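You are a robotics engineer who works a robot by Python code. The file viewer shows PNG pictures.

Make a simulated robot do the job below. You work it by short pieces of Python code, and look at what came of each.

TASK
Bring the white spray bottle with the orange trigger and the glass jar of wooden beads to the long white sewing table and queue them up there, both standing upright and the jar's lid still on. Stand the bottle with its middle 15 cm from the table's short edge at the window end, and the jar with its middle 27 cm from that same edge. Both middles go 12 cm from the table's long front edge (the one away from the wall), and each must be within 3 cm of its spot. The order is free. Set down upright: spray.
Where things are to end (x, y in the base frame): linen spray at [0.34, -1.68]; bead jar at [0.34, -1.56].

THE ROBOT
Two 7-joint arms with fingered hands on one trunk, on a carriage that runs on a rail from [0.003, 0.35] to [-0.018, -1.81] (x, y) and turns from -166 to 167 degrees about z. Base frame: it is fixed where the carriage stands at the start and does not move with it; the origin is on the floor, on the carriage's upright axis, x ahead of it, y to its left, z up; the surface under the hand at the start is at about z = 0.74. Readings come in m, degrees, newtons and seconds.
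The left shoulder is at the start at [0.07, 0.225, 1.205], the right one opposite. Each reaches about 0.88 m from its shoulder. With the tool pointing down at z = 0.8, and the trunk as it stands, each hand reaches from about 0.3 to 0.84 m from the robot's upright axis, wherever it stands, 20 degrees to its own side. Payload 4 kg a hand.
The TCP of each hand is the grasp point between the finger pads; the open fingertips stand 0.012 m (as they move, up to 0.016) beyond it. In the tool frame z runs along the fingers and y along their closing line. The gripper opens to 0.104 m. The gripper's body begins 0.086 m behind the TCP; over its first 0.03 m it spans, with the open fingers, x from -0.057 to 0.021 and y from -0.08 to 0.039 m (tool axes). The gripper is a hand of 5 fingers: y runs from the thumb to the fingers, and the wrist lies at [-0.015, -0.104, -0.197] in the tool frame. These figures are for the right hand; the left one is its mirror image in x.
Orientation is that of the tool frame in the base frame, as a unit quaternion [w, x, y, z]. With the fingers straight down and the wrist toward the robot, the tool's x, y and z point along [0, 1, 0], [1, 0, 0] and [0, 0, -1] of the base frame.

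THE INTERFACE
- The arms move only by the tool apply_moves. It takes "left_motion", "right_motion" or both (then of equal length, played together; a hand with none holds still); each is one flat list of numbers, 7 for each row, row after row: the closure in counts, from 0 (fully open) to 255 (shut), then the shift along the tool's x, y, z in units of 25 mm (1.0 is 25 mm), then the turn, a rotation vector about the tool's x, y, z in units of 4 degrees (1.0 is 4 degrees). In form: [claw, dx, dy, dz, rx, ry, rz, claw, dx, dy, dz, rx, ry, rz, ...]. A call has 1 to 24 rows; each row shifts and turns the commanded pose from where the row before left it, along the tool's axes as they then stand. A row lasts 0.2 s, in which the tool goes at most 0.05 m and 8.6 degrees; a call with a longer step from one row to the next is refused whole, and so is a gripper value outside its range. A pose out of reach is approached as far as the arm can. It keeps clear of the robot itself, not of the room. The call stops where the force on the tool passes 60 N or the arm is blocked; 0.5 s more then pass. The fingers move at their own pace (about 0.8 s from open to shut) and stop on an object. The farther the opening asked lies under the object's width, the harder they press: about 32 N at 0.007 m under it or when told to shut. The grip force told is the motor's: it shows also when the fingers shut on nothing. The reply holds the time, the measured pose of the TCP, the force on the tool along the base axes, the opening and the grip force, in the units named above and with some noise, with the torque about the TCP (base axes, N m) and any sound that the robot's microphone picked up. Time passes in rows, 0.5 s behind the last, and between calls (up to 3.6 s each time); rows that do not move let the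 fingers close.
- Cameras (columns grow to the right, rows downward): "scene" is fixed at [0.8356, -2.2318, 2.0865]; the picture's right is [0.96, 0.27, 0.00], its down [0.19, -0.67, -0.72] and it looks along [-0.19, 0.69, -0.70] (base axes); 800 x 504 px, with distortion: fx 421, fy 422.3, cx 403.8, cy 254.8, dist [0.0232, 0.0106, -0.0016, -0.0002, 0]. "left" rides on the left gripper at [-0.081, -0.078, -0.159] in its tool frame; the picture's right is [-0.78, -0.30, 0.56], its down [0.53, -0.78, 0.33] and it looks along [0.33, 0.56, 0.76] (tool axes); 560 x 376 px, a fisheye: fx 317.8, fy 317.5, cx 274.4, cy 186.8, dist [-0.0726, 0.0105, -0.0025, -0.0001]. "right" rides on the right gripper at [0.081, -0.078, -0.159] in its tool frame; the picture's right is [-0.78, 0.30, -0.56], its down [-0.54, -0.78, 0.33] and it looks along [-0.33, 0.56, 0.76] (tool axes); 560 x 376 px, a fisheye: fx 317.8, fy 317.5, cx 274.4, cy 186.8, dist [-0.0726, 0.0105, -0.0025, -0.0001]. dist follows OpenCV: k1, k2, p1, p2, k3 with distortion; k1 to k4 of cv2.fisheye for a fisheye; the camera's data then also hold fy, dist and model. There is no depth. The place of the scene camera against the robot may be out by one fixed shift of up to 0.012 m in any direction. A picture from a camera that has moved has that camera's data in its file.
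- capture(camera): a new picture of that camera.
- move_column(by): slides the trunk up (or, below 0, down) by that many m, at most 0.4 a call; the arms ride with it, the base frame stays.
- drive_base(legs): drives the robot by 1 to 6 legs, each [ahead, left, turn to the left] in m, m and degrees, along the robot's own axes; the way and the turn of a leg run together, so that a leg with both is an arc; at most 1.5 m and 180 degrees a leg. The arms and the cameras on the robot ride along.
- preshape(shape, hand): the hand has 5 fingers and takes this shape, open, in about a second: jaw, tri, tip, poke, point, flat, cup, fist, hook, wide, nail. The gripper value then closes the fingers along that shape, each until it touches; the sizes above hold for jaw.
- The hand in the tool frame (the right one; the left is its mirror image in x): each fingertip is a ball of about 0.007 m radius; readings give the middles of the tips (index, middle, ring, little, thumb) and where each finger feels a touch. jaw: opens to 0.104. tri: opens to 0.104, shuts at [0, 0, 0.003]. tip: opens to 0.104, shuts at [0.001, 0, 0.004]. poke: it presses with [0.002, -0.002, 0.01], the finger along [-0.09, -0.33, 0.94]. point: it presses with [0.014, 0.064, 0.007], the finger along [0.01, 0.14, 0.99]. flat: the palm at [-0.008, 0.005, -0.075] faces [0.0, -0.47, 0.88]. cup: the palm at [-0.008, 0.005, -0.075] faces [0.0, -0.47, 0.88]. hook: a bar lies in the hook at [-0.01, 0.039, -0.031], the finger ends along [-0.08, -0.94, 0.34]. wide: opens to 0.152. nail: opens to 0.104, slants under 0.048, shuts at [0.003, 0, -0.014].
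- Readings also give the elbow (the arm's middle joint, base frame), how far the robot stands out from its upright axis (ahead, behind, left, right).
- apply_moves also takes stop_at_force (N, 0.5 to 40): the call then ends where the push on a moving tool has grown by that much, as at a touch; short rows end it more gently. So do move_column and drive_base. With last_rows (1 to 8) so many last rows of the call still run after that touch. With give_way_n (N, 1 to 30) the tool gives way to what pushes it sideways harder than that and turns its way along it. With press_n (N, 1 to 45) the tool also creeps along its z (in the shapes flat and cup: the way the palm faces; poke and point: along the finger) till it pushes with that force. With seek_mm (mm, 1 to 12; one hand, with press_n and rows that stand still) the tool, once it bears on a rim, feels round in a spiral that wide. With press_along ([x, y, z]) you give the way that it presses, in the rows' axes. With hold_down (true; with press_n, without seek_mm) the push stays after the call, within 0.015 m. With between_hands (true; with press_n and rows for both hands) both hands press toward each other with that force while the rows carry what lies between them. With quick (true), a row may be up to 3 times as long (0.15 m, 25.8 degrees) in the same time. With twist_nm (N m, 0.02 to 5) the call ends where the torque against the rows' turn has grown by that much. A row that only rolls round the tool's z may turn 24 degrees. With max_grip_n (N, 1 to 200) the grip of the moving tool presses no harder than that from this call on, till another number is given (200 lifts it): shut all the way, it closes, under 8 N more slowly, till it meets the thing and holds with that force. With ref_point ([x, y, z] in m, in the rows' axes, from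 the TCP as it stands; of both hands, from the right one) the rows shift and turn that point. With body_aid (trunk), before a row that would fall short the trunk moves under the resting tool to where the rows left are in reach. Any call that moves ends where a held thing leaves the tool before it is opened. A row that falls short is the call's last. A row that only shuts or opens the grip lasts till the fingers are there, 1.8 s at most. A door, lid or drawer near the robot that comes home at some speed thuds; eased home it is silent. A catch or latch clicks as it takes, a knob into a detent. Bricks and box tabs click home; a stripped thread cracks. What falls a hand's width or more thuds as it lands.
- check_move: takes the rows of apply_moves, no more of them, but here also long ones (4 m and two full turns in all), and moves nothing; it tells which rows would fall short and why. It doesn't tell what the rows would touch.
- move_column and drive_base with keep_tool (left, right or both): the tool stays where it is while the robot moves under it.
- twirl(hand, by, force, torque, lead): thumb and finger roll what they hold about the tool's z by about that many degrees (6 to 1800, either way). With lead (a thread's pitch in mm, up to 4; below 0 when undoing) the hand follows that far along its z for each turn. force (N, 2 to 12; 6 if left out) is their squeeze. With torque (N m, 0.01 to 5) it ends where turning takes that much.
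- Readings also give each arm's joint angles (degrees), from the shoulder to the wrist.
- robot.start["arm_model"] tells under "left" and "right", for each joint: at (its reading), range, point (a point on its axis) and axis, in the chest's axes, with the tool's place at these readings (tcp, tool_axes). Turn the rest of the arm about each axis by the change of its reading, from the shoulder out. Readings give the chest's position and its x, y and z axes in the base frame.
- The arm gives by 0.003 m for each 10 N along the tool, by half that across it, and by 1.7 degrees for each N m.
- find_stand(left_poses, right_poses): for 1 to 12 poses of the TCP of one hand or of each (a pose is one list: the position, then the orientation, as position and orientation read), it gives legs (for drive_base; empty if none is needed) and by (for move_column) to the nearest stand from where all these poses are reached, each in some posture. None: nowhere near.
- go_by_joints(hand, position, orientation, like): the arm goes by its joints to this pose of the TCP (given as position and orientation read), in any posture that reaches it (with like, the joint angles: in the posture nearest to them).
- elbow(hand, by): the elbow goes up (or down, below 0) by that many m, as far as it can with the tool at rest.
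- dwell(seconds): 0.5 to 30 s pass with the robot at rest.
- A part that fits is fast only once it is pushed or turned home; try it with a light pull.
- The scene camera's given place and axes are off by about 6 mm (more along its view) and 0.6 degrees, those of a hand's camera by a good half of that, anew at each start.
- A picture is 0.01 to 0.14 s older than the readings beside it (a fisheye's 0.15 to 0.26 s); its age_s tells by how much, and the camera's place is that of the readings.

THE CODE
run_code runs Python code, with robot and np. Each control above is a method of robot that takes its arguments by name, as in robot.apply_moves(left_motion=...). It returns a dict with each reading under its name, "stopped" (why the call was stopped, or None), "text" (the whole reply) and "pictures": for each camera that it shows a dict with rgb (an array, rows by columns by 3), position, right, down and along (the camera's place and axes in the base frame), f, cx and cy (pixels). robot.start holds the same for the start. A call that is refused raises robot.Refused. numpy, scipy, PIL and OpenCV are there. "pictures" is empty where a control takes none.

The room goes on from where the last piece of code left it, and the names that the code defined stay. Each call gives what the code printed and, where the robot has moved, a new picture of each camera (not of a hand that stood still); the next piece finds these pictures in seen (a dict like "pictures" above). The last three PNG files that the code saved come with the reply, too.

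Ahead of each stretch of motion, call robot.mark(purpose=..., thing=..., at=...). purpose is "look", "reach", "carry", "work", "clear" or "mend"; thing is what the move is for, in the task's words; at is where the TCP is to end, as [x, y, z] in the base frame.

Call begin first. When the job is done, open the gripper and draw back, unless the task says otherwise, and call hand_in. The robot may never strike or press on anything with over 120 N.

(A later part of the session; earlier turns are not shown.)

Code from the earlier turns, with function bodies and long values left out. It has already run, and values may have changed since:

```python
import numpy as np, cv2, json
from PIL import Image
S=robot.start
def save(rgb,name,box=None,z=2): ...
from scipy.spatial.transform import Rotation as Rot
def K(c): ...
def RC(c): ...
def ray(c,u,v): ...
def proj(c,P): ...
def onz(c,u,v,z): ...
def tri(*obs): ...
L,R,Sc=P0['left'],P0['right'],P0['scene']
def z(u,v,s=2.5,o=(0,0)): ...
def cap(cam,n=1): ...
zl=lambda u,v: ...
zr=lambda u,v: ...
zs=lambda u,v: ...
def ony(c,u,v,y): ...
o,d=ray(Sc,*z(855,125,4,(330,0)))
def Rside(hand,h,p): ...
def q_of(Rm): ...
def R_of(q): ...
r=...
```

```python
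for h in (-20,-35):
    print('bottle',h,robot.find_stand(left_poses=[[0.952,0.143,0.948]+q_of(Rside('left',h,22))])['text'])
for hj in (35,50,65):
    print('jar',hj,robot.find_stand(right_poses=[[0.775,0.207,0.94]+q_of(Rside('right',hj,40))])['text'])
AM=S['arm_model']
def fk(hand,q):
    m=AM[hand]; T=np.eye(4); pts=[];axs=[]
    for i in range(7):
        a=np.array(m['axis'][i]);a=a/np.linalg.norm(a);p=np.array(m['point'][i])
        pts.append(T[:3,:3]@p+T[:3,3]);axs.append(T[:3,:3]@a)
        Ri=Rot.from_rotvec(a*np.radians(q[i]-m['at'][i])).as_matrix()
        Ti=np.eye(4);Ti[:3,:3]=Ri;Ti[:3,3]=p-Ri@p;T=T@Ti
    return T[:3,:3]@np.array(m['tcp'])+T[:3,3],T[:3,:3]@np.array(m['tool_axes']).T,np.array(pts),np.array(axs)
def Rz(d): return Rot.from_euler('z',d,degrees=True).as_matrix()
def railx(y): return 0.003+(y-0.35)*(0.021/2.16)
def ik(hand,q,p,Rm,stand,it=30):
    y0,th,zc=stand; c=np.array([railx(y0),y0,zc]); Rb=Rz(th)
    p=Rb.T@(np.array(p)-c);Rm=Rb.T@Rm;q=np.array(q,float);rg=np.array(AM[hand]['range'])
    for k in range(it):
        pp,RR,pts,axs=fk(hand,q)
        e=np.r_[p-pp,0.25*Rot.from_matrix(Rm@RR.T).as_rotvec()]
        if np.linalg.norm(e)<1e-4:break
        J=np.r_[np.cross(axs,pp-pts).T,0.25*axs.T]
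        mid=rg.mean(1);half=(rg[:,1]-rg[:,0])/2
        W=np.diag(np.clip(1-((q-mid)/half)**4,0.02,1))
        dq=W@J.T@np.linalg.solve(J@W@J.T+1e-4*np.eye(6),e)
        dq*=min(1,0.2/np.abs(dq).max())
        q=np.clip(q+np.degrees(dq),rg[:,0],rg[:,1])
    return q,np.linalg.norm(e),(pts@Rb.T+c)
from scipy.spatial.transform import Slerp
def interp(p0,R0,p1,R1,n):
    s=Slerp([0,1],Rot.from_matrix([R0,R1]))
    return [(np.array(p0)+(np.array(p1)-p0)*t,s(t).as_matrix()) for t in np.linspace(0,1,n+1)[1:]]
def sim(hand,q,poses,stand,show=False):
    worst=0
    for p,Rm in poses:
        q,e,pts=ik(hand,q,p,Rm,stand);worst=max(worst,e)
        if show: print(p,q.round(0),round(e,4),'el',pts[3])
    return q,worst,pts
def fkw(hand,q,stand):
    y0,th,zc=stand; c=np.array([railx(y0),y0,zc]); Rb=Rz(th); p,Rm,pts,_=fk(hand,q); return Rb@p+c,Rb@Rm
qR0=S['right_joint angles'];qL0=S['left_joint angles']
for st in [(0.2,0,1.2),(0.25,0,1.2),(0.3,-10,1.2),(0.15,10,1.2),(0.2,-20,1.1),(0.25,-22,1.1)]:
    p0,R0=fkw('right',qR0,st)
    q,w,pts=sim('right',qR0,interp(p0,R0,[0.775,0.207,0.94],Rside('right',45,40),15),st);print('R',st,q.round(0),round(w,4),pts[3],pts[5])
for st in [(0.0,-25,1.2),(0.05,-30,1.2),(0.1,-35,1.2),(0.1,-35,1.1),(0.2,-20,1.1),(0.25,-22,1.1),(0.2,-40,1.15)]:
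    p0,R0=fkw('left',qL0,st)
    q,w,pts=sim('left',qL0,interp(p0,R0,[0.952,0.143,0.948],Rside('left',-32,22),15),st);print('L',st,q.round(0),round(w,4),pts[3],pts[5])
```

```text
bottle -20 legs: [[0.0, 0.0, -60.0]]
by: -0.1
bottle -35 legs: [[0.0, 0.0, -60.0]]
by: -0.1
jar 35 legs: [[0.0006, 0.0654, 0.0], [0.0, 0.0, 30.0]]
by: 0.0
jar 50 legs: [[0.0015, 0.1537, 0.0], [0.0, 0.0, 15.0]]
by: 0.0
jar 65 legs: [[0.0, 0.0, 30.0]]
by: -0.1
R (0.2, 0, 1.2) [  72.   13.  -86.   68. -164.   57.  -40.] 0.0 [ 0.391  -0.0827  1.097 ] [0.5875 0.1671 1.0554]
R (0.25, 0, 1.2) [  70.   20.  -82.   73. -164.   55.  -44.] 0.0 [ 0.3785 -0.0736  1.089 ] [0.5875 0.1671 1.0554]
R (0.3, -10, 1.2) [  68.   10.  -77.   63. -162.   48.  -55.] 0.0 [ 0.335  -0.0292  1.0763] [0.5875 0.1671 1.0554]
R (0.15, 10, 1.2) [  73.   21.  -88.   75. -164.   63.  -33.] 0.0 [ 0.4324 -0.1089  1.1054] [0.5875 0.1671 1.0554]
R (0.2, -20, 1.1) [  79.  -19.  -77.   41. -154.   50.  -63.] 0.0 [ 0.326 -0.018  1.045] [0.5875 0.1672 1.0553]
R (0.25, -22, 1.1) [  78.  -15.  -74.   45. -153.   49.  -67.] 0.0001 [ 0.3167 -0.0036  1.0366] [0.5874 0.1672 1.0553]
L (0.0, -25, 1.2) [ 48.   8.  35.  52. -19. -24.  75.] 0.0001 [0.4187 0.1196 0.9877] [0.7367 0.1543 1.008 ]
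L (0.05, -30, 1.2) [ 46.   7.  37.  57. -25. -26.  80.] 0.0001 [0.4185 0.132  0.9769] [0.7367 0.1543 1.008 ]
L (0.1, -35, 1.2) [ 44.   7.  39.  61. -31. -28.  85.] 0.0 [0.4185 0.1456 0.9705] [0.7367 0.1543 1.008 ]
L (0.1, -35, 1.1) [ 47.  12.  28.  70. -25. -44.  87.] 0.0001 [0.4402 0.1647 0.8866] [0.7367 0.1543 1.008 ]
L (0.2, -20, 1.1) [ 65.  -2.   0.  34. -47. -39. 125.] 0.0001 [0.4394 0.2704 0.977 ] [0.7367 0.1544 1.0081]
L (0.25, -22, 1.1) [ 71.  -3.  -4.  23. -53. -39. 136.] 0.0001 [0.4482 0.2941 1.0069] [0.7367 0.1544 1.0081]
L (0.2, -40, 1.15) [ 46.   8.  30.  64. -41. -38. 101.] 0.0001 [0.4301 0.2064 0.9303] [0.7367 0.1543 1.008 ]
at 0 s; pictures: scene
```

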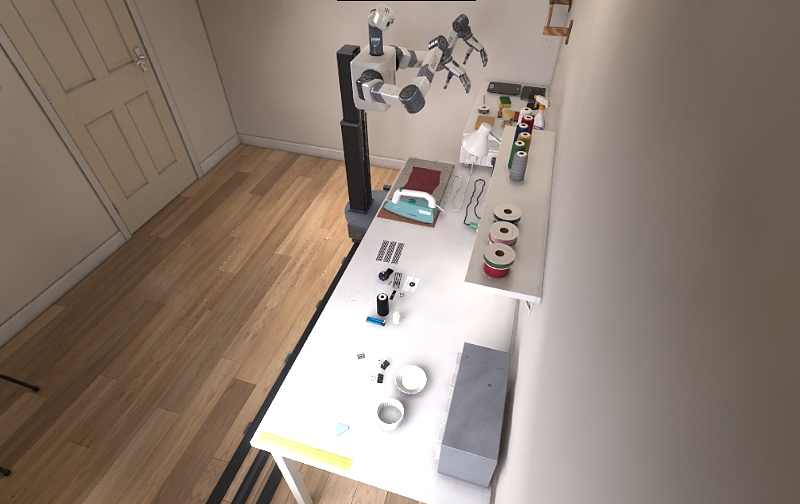

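```python
st8=dict(S)
def upd(r):
    for k,v in r.items():
        if k not in('pictures','text','stopped'): st8[k]=v
    return r
def pose(hand): return np.array(st8[hand+'_position'],float),R_of(st8[hand+'_orientation'])
def rows_of(p,Rm,poses,claws):
    out=[]
    for i,(p1,R1) in enumerate(poses):
        c=claws[i] if hasattr(claws,'__len__') else claws
        d=Rm.T@(np.array(p1)-p)/0.025; rv=np.degrees(Rot.from_matrix(Rm.T@R1).as_rotvec())/4
        out+= [float(c)]+[float(x) for x in d]+[float(x) for x in rv]; p,Rm=np.array(p1),R1
    return out
def to_now(p,Rm,stand):
    y0,th,zc=stand; Rb=Rz(th)
    x,y,hd=st8['robot x, y, heading']; c=np.array(st8['chest position'])
    return Rz(hd)@Rb.T@(np.array(p)-[railx(y0),y0,zc])+c, Rz(hd)@Rb.T@Rm
def chk(hand,chain):
    p,Rm=pose(hand); ps=[to_now(*c) for c in chain]
    return robot.check_move(**{hand+'_motion':rows_of(p,Rm,ps,0)})
A=(0.2,5,1.205);B=(0.15,-38,1.205);C=(-1.27,-50,1.205);I=(0,0,1.205)
for hj,pj in [(45,40),(45,50),(45,60),(30,45),(60,45),(25,60)]:
    Rj=Rside('right',hj,pj);J=np.array([0.775,0.207,0.94])
    ch=[(J-0.12*Rj[:,2]+[0,0,.02],Rj,A),(J,Rj,A),(J+[0,0,.1],Rj,A),([0.47,-0.12,1.06],Rside('right',35,pj),I),([0.34,-1.56,0.88],Rside('right',-20,pj),C),([0.34,-1.56,0.80],Rside('right',-20,pj),C)]
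    r=chk('right',ch);print(hj,pj,r['text'])
    q=qR0;p0,R0=pose('right')
    for c in ch:
        p1,R1=to_now(*c);q,w,pts=sim('right',q,interp(p0,R0,p1,R1,10),I);p0,R0=p1,R1;print('   ',q.round(0),round(w,4),pts[3])
```

```text
45 40 right hand would fall short: row 4 (row 4: joint 4 at its end (1 is at the shoulder); short by 0.014 m and 0.0 degrees; another posture of the arm reaches the last pose; with body_aid the robot looks for a place from which the rows are in reach)
right fingertips at the last pose, as now bent (base frame): [[0.482, 0.037, 0.804], [0.474, 0.031, 0.79], [0.462, 0.024, 0.779], [0.44, 0.014, 0.78], [0.42, 0.136, 0.8]]
    [  67.   36.  -68.  101. -161.   75.  -50.] 0.0 [ 0.3365 -0.4081  1.0991]
    [  72.   21.  -87.   74. -164.   59.  -37.] 0.0 [ 0.3782 -0.3288  1.1051]
    [  70.   21.  -68.   80. -162.   70.  -54.] 0.0 [ 0.3779 -0.3279  1.1035]
    [  67.   42.  -75.  144. -163.  114.  -29.] 0.0147 [ 0.3166 -0.4368  1.1045]
    [  74.   -5. -117.  107. -156.  114.   15.] 0.0001 [ 0.3909 -0.1772  1.1027]
    [  67.   -7. -125.   97. -161.  107.   19.] 0.0001 [ 0.3737 -0.1659  1.0635]
45 50 every row is in reach
right fingertips at the last pose, as now bent (base frame): [[0.482, 0.037, 0.803], [0.472, 0.03, 0.791], [0.459, 0.022, 0.783], [0.437, 0.012, 0.788], [0.42, 0.136, 0.8]]
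    [  73.   30.  -68.   94. -152.   83.  -59.] 0.0 [ 0.3624 -0.3784  1.1231]
    [  70.   17.  -79.   70. -158.   66.  -53.] 0.0 [ 0.3821 -0.3074  1.0977]
    [  75.   17.  -70.   74. -154.   76.  -62.] 0.0001 [ 0.3905 -0.3092  1.1281]
    [  80.   40.  -81.  142. -144.  115.  -25.] 0.0 [ 0.3386 -0.4292  1.1611]
    [  72.   -3. -110.  106. -151.  114.    4.] 0.0001 [ 0.39   -0.1854  1.0967]
    [  64.   -4. -116.   96. -158.  108.    6.] 0.0001 [ 0.3705 -0.1814  1.0517]
45 60 every row is in reach
right fingertips at the last pose, as now bent (base frame): [[0.483, 0.037, 0.801], [0.471, 0.029, 0.792], [0.456, 0.021, 0.787], [0.436, 0.011, 0.796], [0.419, 0.136, 0.799]]
    [  79.   23.  -70.   83. -146.   88.  -68.] 0.0 [ 0.3853 -0.3414  1.1527]
    [  73.   13.  -78.   63. -152.   72.  -64.] 0.0 [ 0.3924 -0.2811  1.1122]
    [  80.   13.  -72.   66. -148.   81.  -70.] 0.0001 [ 0.4009 -0.2836  1.1523]
    [  88.   38.  -84.  137. -130.  115.  -27.] 0.0001 [ 0.351  -0.4167  1.1992]
    [  73.   -4. -105.  103. -143.  114.   -4.] 0.0001 [ 0.3909 -0.184   1.0997]
    [  63.   -4. -109.   94. -154.  109.   -6.] 0.0001 [ 0.367  -0.1849  1.0439]
30 45 right hand would fall short: row 4 (row 4: joint 4 at its end (1 is at the shoulder); short by 0.004 m and 0.0 degrees; another posture of the arm reaches the last pose; with body_aid the robot looks for a place from which the rows are in reach)
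right fingertips at the last pose, as now bent (base frame): [[0.482, 0.037, 0.803], [0.473, 0.03, 0.79], [0.46, 0.023, 0.781], [0.438, 0.013, 0.784], [0.42, 0.136, 0.8]]
    [  77.   26.  -78.   96. -157.   94.  -37.] 0.0 [ 0.3774 -0.3538  1.1369]
    [  74.   13.  -87.   67. -160.   75.  -33.] 0.0 [ 0.393  -0.2791  1.1129]
    [  79.   14.  -78.   72. -158.   84.  -42.] 0.0001 [ 0.3989 -0.2861  1.1432]
    [  75.   41.  -79.  144. -153.  115.  -26.] 0.0021 [ 0.3298 -0.4342  1.1377]
    [  73.   -4. -113.  107. -154.  114.    9.] 0.0001 [ 0.3903 -0.1829  1.0983]
    [  66.   -5. -120.   97. -160.  107.   12.] 0.0001 [ 0.3724 -0.1752  1.0574]
60 45 every row is in reach
right fingertips at the last pose, as now bent (base frame): [[0.482, 0.037, 0.803], [0.473, 0.03, 0.79], [0.46, 0.023, 0.781], [0.438, 0.013, 0.784], [0.42, 0.136, 0.8]]
    [  63.   36.  -56.   93. -148.   64.  -78.] 0.0 [ 0.3298 -0.4094  1.0855]
    [  62.   22.  -65.   73. -158.   51.  -72.] 0.0 [ 0.3569 -0.3348  1.0588]
    [  67.   22.  -59.   78. -152.   62.  -79.] 0.0 [ 0.3707 -0.3357  1.0907]
    [  74.   41.  -78.  144. -153.  115.  -27.] 0.0021 [ 0.3293 -0.4337  1.1343]
    [  73.   -4. -113.  107. -154.  114.    9.] 0.0001 [ 0.3903 -0.1829  1.0983]
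    [  66.   -5. -120.   97. -160.  107.   12.] 0.0001 [ 0.3724 -0.1752  1.0574]
25 60 every row is in reach
right fingertips at the last pose, as now bent (base frame): [[0.483, 0.037, 0.801], [0.471, 0.029, 0.792], [0.456, 0.021, 0.787], [0.436, 0.011, 0.796], [0.419, 0.136, 0.799]]
    [  84.   14.  -77.   76. -145.  102.  -48.] 0.0 [ 0.403  -0.2886  1.1769]
    [  77.    3.  -84.   52. -150.   83.  -47.] 0.0 [ 0.4018 -0.2253  1.1298]
    [  84.    4.  -78.   55. -147.   91.  -53.] 0.0001 [ 0.4087 -0.2318  1.1747]
    [  88.   38.  -84.  137. -130.  115.  -27.] 0.0 [ 0.351  -0.4167  1.1993]
    [  73.   -4. -105.  103. -143.  114.   -4.] 0.0001 [ 0.3909 -0.184   1.0997]
    [  63.   -4. -109.   94. -154.  109.   -6.] 0.0001 [ 0.367  -0.1849  1.0439]
at 0 s; pictures: scene
```

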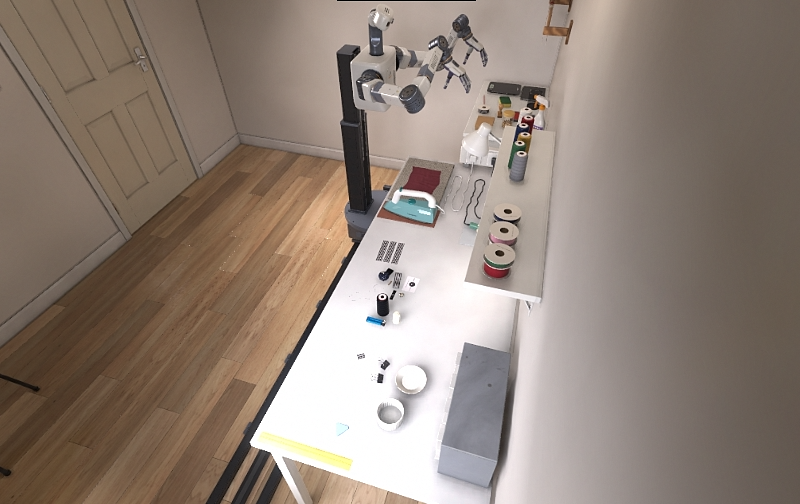

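```python
def run_chain(hand,ch,q):
    r=chk(hand,ch);print(r['text'].split('\n')[0])
    p0,R0=pose(hand)
    for c in ch:
        p1,R1=to_now(*c);q,w,pts=sim(hand,q,interp(p0,R0,p1,R1,12),I);p0,R0=p1,R1;print('   ',q.round(0),round(w,4),pts[3])
A=(0.2,5,1.205);B=(0.12,-38,1.205);C=(-1.22,-40,1.205)
for pj in (45,50):
    Rj=Rside('right',48,pj);J=np.array([0.775,0.207,0.94])
    run_chain('right',[(J-0.12*Rj[:,2]+[0,0,.02],Rj,A),(J,Rj,A),(J+[0,0,.08],Rj,A),([0.46,-0.34,1.02],Rside('right',25,pj),I),([0.23,-1.58,0.93],Rside('right',-10,pj),C),([0.34,-1.56,0.86],Rside('right',-10,pj),C),([0.34,-1.56,0.80],Rside('right',-10,pj),C),([0.25,-1.53,0.95],Rside('right',-10,pj),C)],qR0)
for pb,hb in [(25,-130),(25,-110),(30,-120)]:
    Rb=Rside('left',-32,pb);Bt=np.array([0.952,0.143,0.948])
    run_chain('left',[(Bt-0.17*Rb[:,2]+[0,0,.02],Rb,B),(Bt,Rb,B),(Bt+[-.02,0,.06],Rb,B),([0.54,0.12,1.04],Rside('left',-45,pb),I),([0.34,-1.68,0.88],Rside('left',hb,pb),C),([0.34,-1.68,0.81],Rside('left',hb,pb),C),([0.45,-1.45,0.97],Rside('left',hb,pb),C)],qL0)
```

```text
right hand would fall short: row 4, 5, 6 (row 4: joint 4 at its end (1 is at the shoulder); short by 0.026 m and 1.0 degrees; another posture of the arm reaches the last pose; with body_aid the robot looks for a place from which the rows are in reach)
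    [  68.   34.  -66.   98. -155.   76.  -59.] 0.0 [ 0.3446 -0.3993  1.105 ]
    [  69.   20.  -79.   73. -161.   60.  -50.] 0.0 [ 0.3743 -0.3243  1.0898]
    [  71.   20.  -69.   77. -158.   69.  -60.] 0.0001 [ 0.3792 -0.3254  1.1048]
    [  50.   89.  -64.  144. -159.   77.  -31.] 0.0173 [ 0.0915 -0.5648  1.1978]
    [  93.   23. -132.  143. -154.  111.   24.] 0.0499 [ 0.3893 -0.3423  1.2086]
    [  84.   11. -127.  117. -155.  101.   17.] 0.0 [ 0.4027 -0.2754  1.1555]
    [  78.    8. -132.  109. -158.   97.   21.] 0.0 [ 0.3983 -0.2577  1.1223]
    [  95.   10. -125.  141. -141.  115.   31.] 0.0 [ 0.4068 -0.2693  1.2219]
right hand would fall short: row 4, 5, 6 (row 4: joint 4 at its end (1 is at the shoulder); short by 0.013 m and 1.0 degrees; another posture of the arm reaches the last pose; with body_aid the robot looks for a place from which the rows are in reach)
    [  72.   31.  -66.   94. -151.   80.  -63.] 0.0 [ 0.3583 -0.384   1.1192]
    [  69.   18.  -77.   71. -158.   64.  -57.] 0.0 [ 0.379  -0.3132  1.0934]
    [  73.   19.  -70.   75. -154.   72.  -64.] 0.0 [ 0.3859 -0.3155  1.117 ]
    [  53.   87.  -63.  144. -152.   81.  -37.] 0.008 [ 0.1035 -0.5636  1.1906]
    [  81.   31. -117.  142. -157.  115.    5.] 0.0399 [ 0.3649 -0.3855  1.15  ]
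    [  72.   18. -111.  116. -161.  106.   -1.] 0.0 [ 0.3794 -0.3133  1.0946]
    [  70.   15. -120.  109. -163.  100.    6.] 0.0 [ 0.3799 -0.294   1.0827]
    [  93.   13. -120.  140. -138.  115.   23.] 0.0001 [ 0.4045 -0.2864  1.2124]
every row is in reach
    [ 25.  10.  36. 107. -12. -62.  76.] 0.0 [0.2252 0.2939 0.91  ]
    [ 42.  10.  34.  62. -32. -34.  91.] 0.0 [0.3034 0.2974 0.9682]
    [ 42.   9.  32.  74. -28. -44.  85.] 0.0001 [0.3037 0.2905 0.9665]
    [  5. -11.  -6. 136.  -5. -71.  67.] 0.0001 [0.1187 0.1588 0.8746]
    [ 16.  -3. -26.  90.  38. -42.  39.] 0.0 [0.1794 0.1979 0.8838]
    [ 15.  -1. -28.  79.  49. -32.  28.] 0.0001 [0.1767 0.2079 0.8822]
    [  5.  28.  -4. 118.  70. -57.  39.] 0.0 [0.1162 0.3833 0.9071]
every row is in reach
    [ 25.  10.  36. 107. -12. -62.  76.] 0.0 [0.2252 0.2939 0.91  ]
    [ 42.  10.  34.  62. -32. -34.  91.] 0.0 [0.3034 0.2974 0.9682]
    [ 42.   9.  32.  74. -28. -44.  85.] 0.0001 [0.3037 0.2905 0.9665]
    [  5. -11.  -6. 136.  -5. -71.  67.] 0.0001 [0.1187 0.1588 0.8746]
    [  5. -13. -25.  96.   1. -37.  64.] 0.0 [0.119  0.1415 0.8786]
    [  5. -11. -25.  85.   3. -25.  63.] 0.0001 [0.1153 0.1528 0.8754]
    [ -3.  22.  -5. 129.  37. -52.  64.] 0.0 [0.0733 0.3517 0.8889]
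every row is in reach
    [ 26.  16.  31. 105. -13. -70.  79.] 0.0 [0.2292 0.3292 0.9228]
    [ 41.  15.  25.  62. -29. -42.  95.] 0.0 [0.2969 0.3231 0.9712]
    [ 41.  15.  25.  74. -25. -52.  89.] 0.0001 [0.2977 0.3194 0.9704]
    [  9.  -5.  -9. 136.  -7. -79.  71.] 0.0 [0.1427 0.1904 0.8742]
    [ 13.  -5. -30.  95.  14. -43.  59.] 0.0 [0.165  0.188  0.8802]
    [ 12.  -3. -31.  85.  17. -31.  56.] 0.0001 [0.1573 0.197  0.8771]
    [  4.  32.  -8. 126.  50. -53.  58.] 0.0 [0.1072 0.4012 0.916 ]
at 0 s; pictures: scene
```

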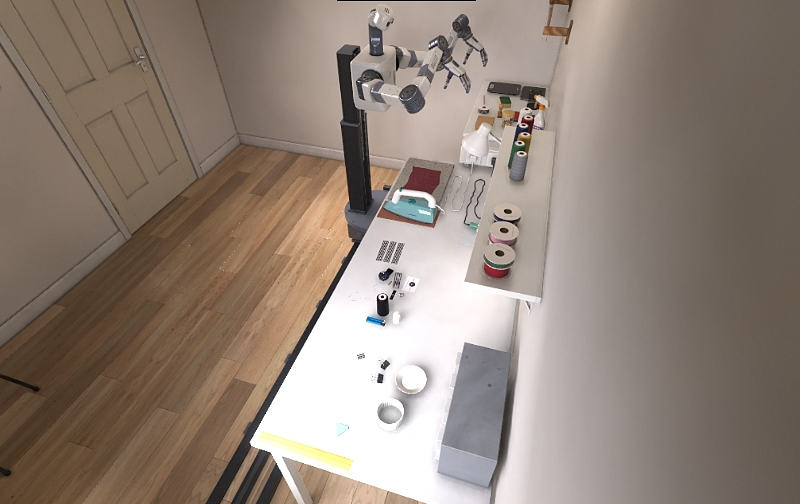

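```python
def brief(r):
    upd(r); print('stopped:',r['stopped']); print(r['text'])
robot.mark(purpose='reach',thing='glass jar of wooden beads',at=[0.775,0.207,0.94])
r=robot.drive_base(legs=[[0.002,0.22,0.0]]); brief(r)
L1=cap('left',3);R1=cap('right',3)
save(L1['rgb'],'b.png',None,2.5);save(R1['rgb'],'c.png',None,2.5)
```

```text
stopped: None
t: 2.3
left_position: [0.5365, 0.5443, 1.1791]
left_orientation: [-0.001, 0.707, 0.707, 0.0]
left_ft_force: [0.1, 0.6, -0.1]
left_ft_torque: [-0.03, -0.03, 0.0]
left_gripper_width: 0.1038
left_grip_force: 0.1
left_shape: jaw
left_fingertips: [[-0.0059, 0.0584, 0.0034], [0.0118, 0.0589, 0.0039], [0.0277, 0.0604, -0.0005], [0.0426, 0.0566, -0.0187], [0.0004, -0.059, 0.0012]]
left_joint angles: [64.6, 48.4, -20.0, 109.4, 58.1, -113.1, 30.2]
left_elbow: [0.2886, 0.6979, 1.1244]
right_position: [0.5115, 0.1122, 1.2045]
right_orientation: [0.0, 0.707, 0.707, -0.001]
right_ft_force: [-0.1, -0.8, -0.2]
right_ft_torque: [0.01, 0.01, 0.01]
right_gripper_width: 0.1037
right_grip_force: 0.1
right_shape: jaw
right_fingertips: [[0.0056, 0.0582, 0.0028], [-0.0106, 0.0591, 0.0034], [-0.0279, 0.0586, -0.0005], [-0.0429, 0.0567, -0.0189], [-0.0002, -0.0599, 0.0014]]
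right_joint angles: [98.3, 34.5, -63.1, 112.1, -108.7, 107.0, -110.9]
right_elbow: [0.3595, -0.1824, 1.2553]
trunk travel left (down, up): [-0.7, 0.24]
robot x, y, heading: [0.0033, 0.2207, -0.1]
stands out: [0.61, 0.228, 0.555, 2.251]
chest position: [0.0024, 0.2195, 1.2056]
chest axes: [[1.0, 0.0001, 0.0], [-0.0001, 1.0, 0.0006], [0.0, -0.0006, 1.0]]
at 2 s; pictures: scene, right, left, b.png, c.png
```

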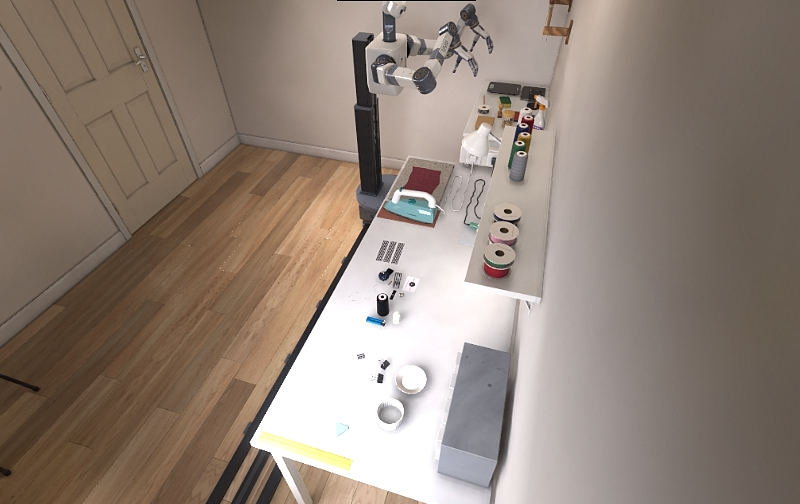

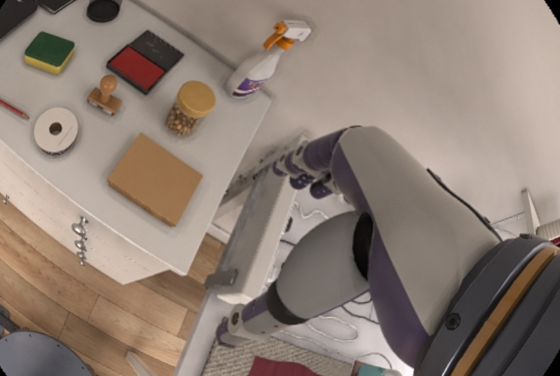

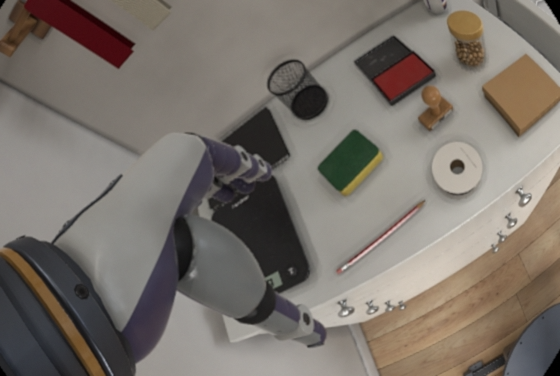

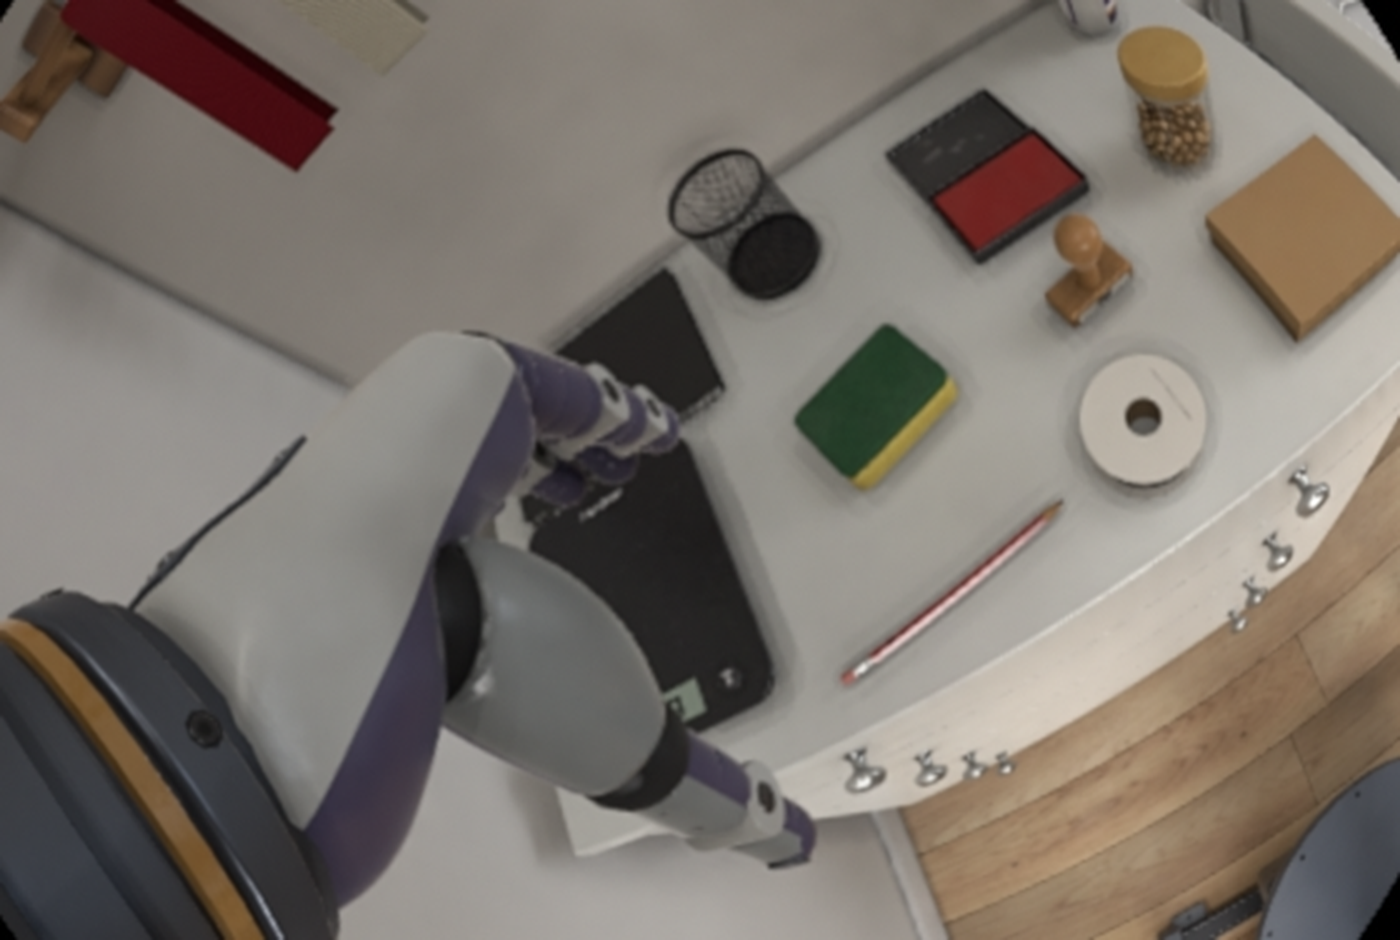

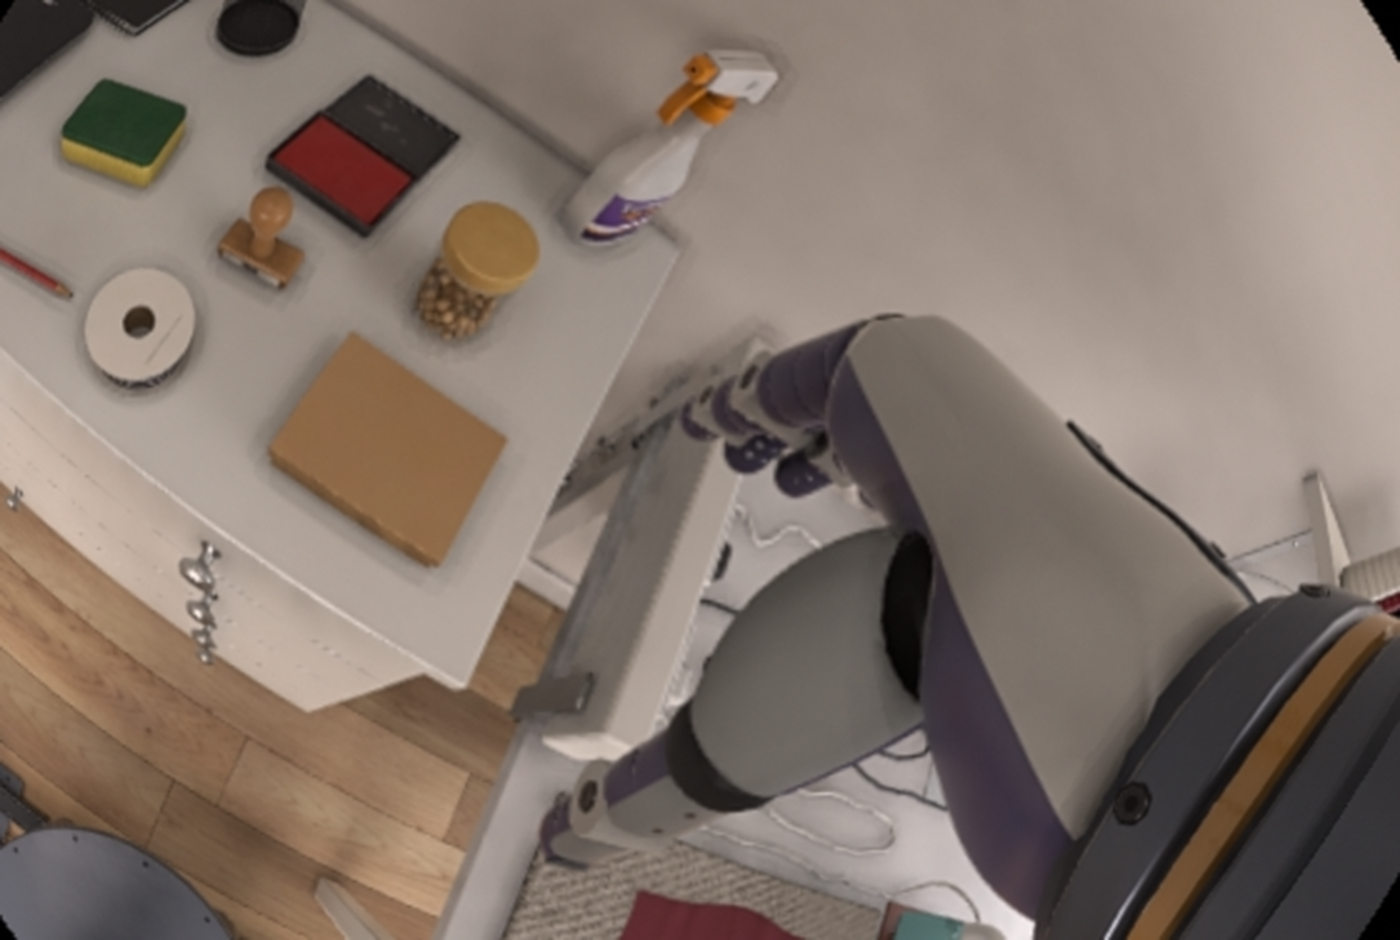

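```python
save(R1['rgb'],'a.png',(160,10,320,145),8)
lid=[zl(525,610),zr(288,207),(L1,*z(1163,58)),(R1,*z(493,239))]
print('lid',tri(*lid),tri(lid[0],lid[2]),tri(lid[1],lid[3]))
print('box',tri((L,*z(948,396)),(R,*z(131,170)),(L1,*z(1207,220)),(R1,*z(353,334))))
print('front corner',tri((L,*z(1303,447)),(R,*z(181,494)),(R1,*z(461,686))))
print('back corner',tri((L,*z(950,62)),(R,*z(496,111)),(R1,*z(681,250))))
print('trigger tip',tri(zl(270,72),(R1,*z(665,118))))
print('pencil tip',tri((L,*z(765,677)),(L1,*z(1063,502)),(R1,*z(73,297))))
J=np.array([0.775,0.206,0.938]);Rj=Rside('right',48,48)
p0,R0=pose('right')
pre=J-0.10*Rj[:,2]+[0,0,.025]
print(pre)
print(robot.check_move(right_motion=rows_of(p0,R0,[(pre,Rj),(J,Rj),(J+[0,0,.07],Rj),([0.54,0.22-0.30,1.03],Rside('right',38,48))],0))['text'])
```

```text
lid (array([0.7779, 0.2075, 0.9768]), [0.0029, 0.001, 0.0014, 0.0009]) (array([0.784 , 0.2042, 0.9702]), [0.0009, 0.0009]) (array([0.7778, 0.2084, 0.9767]), [0.0004, 0.0004])
box (array([0.6991, 0.2513, 0.9127]), [0.0019, 0.0016, 0.0012, 0.0008])
front corner (array([0.5474, 0.072 , 0.8811]), [0.0025, 0.0006, 0.0031])
back corner (array([0.9904, 0.0681, 0.8814]), [0.0015, 0.0005, 0.002])
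trigger tip (array([0.9281, 0.1643, 1.0308]), [0.0001, 0.0001])
pencil tip (array([0.6114, 0.4422, 0.8892]), [0.0013, 0.0009, 0.0019])
[0.7302 0.1563 1.0373]
every row is in reach
right fingertips at the last pose, as now bent (base frame): [[0.582, -0.12, 1.032], [0.573, -0.128, 1.02], [0.561, -0.138, 1.011], [0.541, -0.151, 1.015], [0.505, -0.031, 1.029]]
at 2 s; pictures: scene, a.png
```

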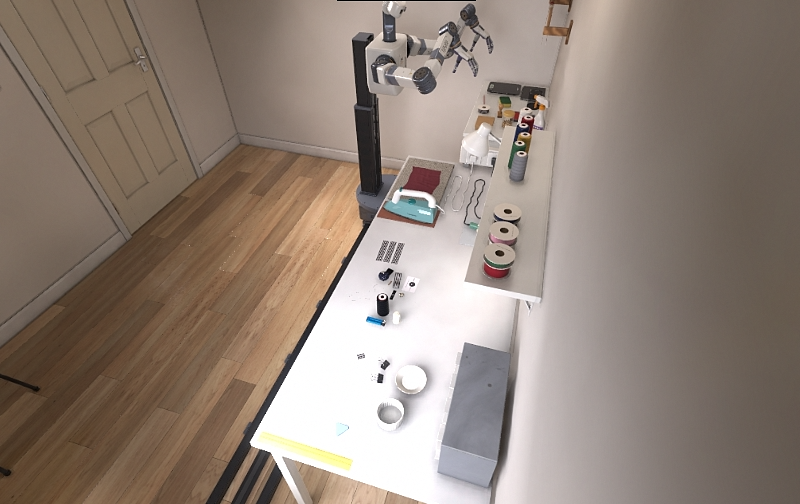

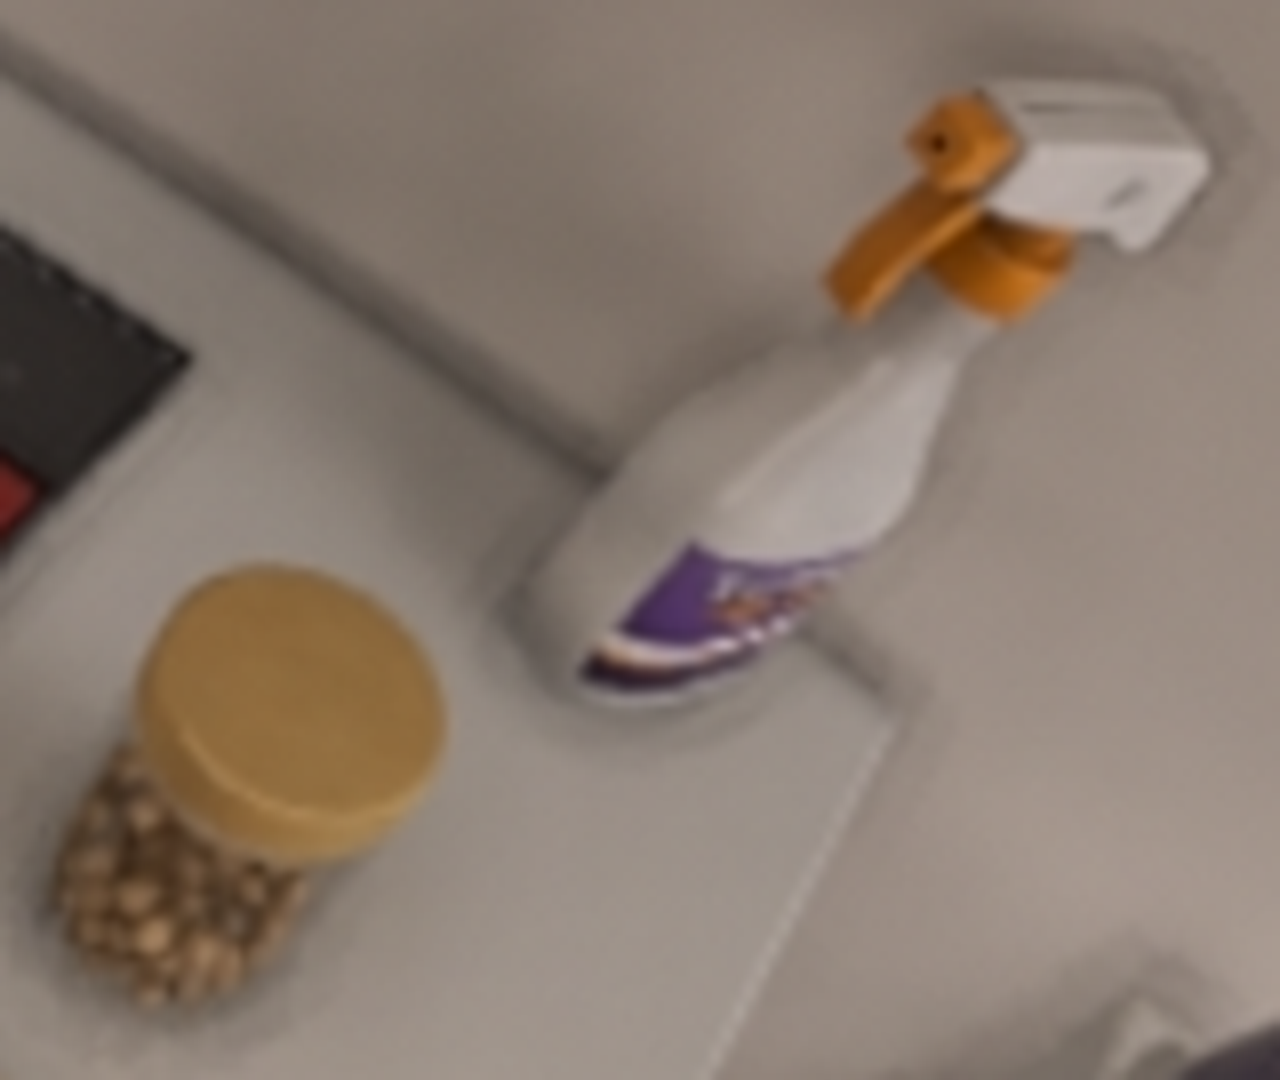

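```python
from scipy.interpolate import PchipInterpolator, CubicSpline
def path(p0,R0,wps,n=None,vmax=0.04,wmax=7.0):
    # smooth path through waypoints, eased at both ends
    Ps=np.array([p0]+[w[0] for w in wps],float);Rs=[R0]+[w[1] for w in wps]
    seg=[max(np.linalg.norm(Ps[i+1]-Ps[i])/vmax,np.degrees(Rot.from_matrix(Rs[i].T@Rs[i+1]).magnitude())/wmax,1e-3) for i in range(len(wps))]
    s=np.r_[0,np.cumsum(seg)]
    if n is None: n=int(min(24,max(2,np.ceil(s[-1]*1.25+1))))
    t=np.linspace(0,1,400);a=min(0.5,max(0.2,1.5/n));v=np.minimum(1,np.minimum(t,1-t)/a)+0.08;u=np.cumsum(v);u=(u-u[0])/(u[-1]-u[0])
    ss=np.interp(np.linspace(0,1,n+1)[1:],t,u)*s[-1]
    f=PchipInterpolator(s,Ps);sl=Slerp(s,Rot.from_matrix(Rs))
    return [(f(x),sl(min(x,s[-1])).as_matrix()) for x in ss]
def show(r,hands=('left','right')):
    upd(r);print('stopped:',r['stopped'],'t',r.get('t'))
    for ln in r['text'].split('\n'):
        if ln.startswith('left_') and 'left' not in hands: continue
        if ln.startswith('right_') and 'right' not in hands: continue
        if ln.startswith(('chest axes','t:')) or '_shape' in ln: continue
        print(ln)
def move(hand,wps,claw,n=None,vmax=0.04,dry=False,**kw):
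    p0,R0=pose(hand);ps=path(p0,R0,wps,n,vmax);rows=rows_of(p0,R0,ps,claw)
    c=robot.check_move(**{hand+'_motion':rows})['text'].split('\n')[0];print(len(ps),'rows:',c)
    if dry or 'every row' not in c: return None
    r=robot.apply_moves(**{hand+'_motion':rows},**kw);show(r,(hand,));return r
J=np.array([0.778,0.207,0.936])
pre=J-0.10*Rj[:,2]+[0,0,.015]
robot.mark(purpose='reach',thing='glass jar of wooden beads',at=J.tolist())
r=move('right',[(pre,Rj)],0)
R2=cap('right',3);save(R2['rgb'],'c.png',None,2.5)
```

```text
12 rows: every row is in reach
stopped: None t 5.2
right_position: [0.7337, 0.1597, 1.0261]
right_orientation: [-0.145, 0.852, 0.381, 0.329]
right_ft_force: [-0.1, -0.7, -0.4]
right_ft_torque: [0.01, 0.0, -0.04]
right_gripper_width: 0.1035
right_grip_force: 0.1
right_fingertips: [[0.0056, 0.0582, 0.0028], [-0.0106, 0.0591, 0.0034], [-0.0279, 0.0586, -0.0005], [-0.0429, 0.0567, -0.0189], [-0.0002, -0.0599, 0.0014]]
right_joint angles: [72.3, 25.7, -72.1, 87.2, -153.1, 70.5, -61.1]
right_elbow: [0.3733, -0.135, 1.1184]
right joints allow a turn about the tool's z of: [120.0, -180.0]
trunk travel left (down, up): [-0.7, 0.24]
robot x, y, heading: [0.0033, 0.2208, -0.1]
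stands out: [0.791, 0.228, 0.556, 2.252]
chest position: [0.0028, 0.2195, 1.2058]
at 5 s; pictures: scene, right, c.png
```

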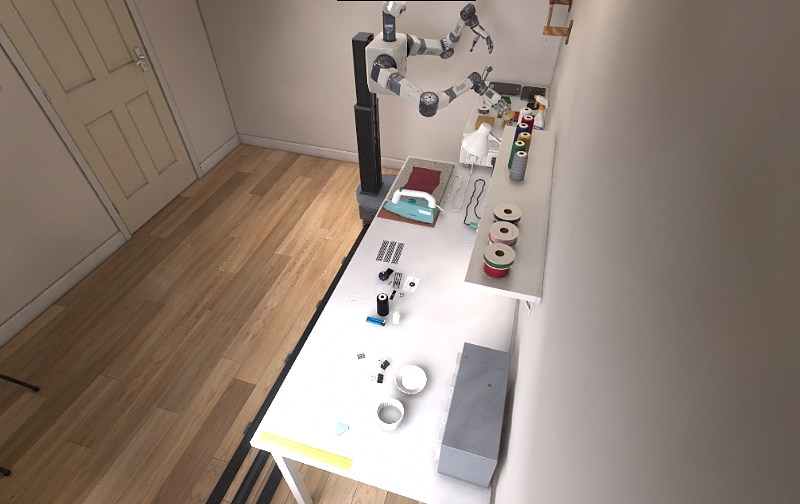

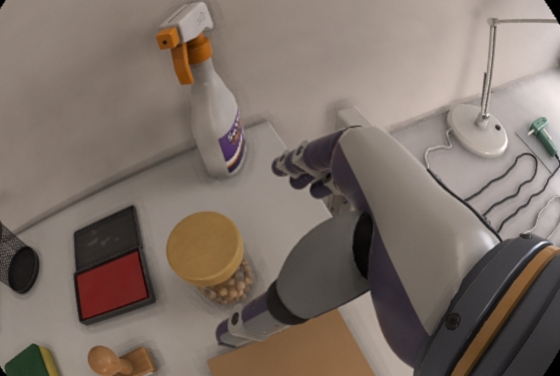

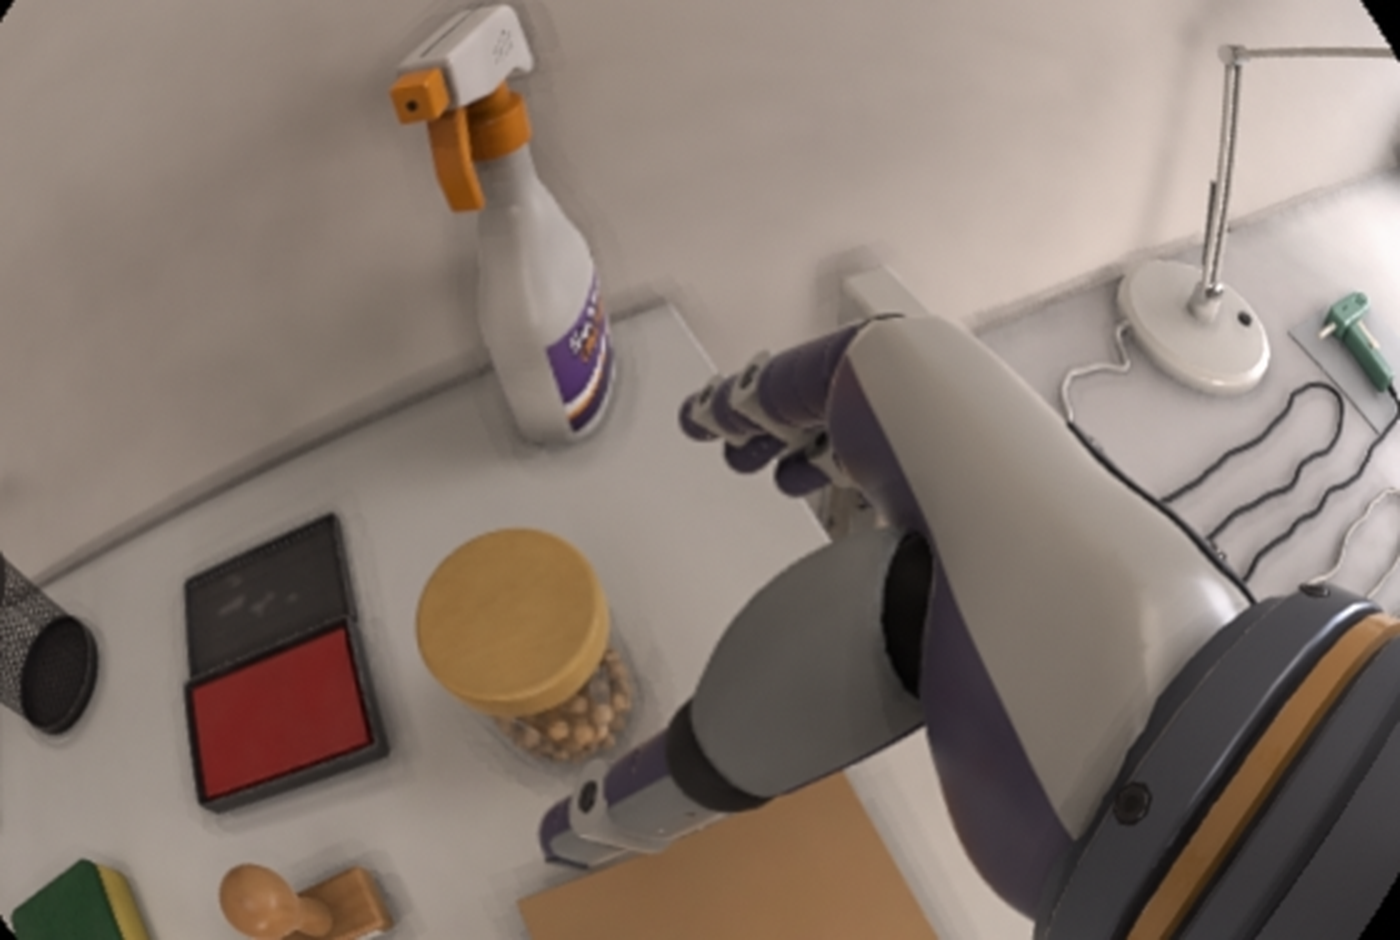

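```python
lid.append((R2,*z(508,614)))
print('lid',tri(*lid),tri(lid[1],lid[3],lid[4]))
z1=lambda u,v:(R1,*z(u,v,8,(160,10))); z2=lambda u,v:(R2,*z(u,v))
print('nozzle',tri(z1(938,143),z2(412,105)))
print('trigger',tri(z1(842,302),z2(468,209),zl(270,72)))
print('label TL',tri(z1(695,541),z2(547,347),zl(458,268),zr(710,127)))
print('label BL',tri(z1(580,680),z2(573,431),zl(535,408),zr(642,268)))
print('head back top',tri(z1(1200,155),z2(510,9)))
print('head back low',tri(z1(1140,248),z2(531,68)))
print('back corner',tri((L,*z(950,62)),(R,*z(496,111)),(R1,*z(681,250)),z2(668,303)))
print('ink corner',tri((L,*z(777,232)),(R1,*z(459,136)),z2(334,514),(L1,*z(985,90))))
from PIL import ImageDraw
def overlay(c,curves,name,box=None,s=2.5):
    im=Image.fromarray(c['rgb']);o=(0,0)
    if box: im=im.crop(box);o=box[:2]
    im=im.resize((int(im.width*s),int(im.height*s)),Image.LANCZOS);d=ImageDraw.Draw(im)
    for cv in curves:
        p=(proj(c,cv)-o+.5)*s-.5
        if len(p)==1: d.ellipse([p[0,0]-3,p[0,1]-3,p[0,0]+3,p[0,1]+3],outline=(255,0,0))
        else: d.line([tuple(x) for x in p],fill=(0,255,0),width=1)
    if name: im.save(name)
    return im
def ell(cx,cy,zz,a,b=None,h=0):
    b=b or a;t=np.linspace(0,2*np.pi,50);P=np.c_[a*np.cos(t),b*np.sin(t),0*t]@Rz(h).T
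    return P+[cx,cy,zz]
cv=[ell(.778,.207,.977,.032),ell(.778,.207,.96,.032),ell(.778,.207,.88,.031)]+[ell(.951,.144,zz,.04,.024,-33) for zz in (.88,.955)]+[ell(.958,.139,1.045,.016)]
overlay(R2,cv,'a.png',(130,0,300,320),4)
overlay(R,cv,'b.png',(60,0,220,100),7)
overlay(L,cv,'c.png',(290,0,450,150),6)
```

```text
lid (array([0.7803, 0.2066, 0.9754]), [0.0019, 0.0031, 0.0019, 0.002, 0.005]) (array([0.7802, 0.2068, 0.9764]), [0.003, 0.002, 0.0049])
nozzle (array([0.8698, 0.1738, 1.1135]), [0.0018, 0.0018])
trigger (array([0.9001, 0.1665, 1.0502]), [0.0022, 0.004, 0.0026])
label TL (array([0.9088, 0.1528, 0.9601]), [0.0023, 0.0064, 0.0018, 0.0026])
label BL (array([0.9104, 0.1532, 0.8982]), [0.003, 0.0075, 0.0015, 0.0039])
head back top (array([0.934 , 0.1272, 1.1156]), [0.0018, 0.0018])
head back low (array([0.9334, 0.1231, 1.0875]), [0.0002, 0.0002])
back corner (array([0.9888, 0.0675, 0.886 ]), [0.0032, 0.002, 0.0037, 0.0077])
ink corner (array([0.9359, 0.2912, 0.8871]), [0.0031, 0.0037, 0.0067, 0.0022])
at 5 s; pictures: a.png, b.png, c.png
```

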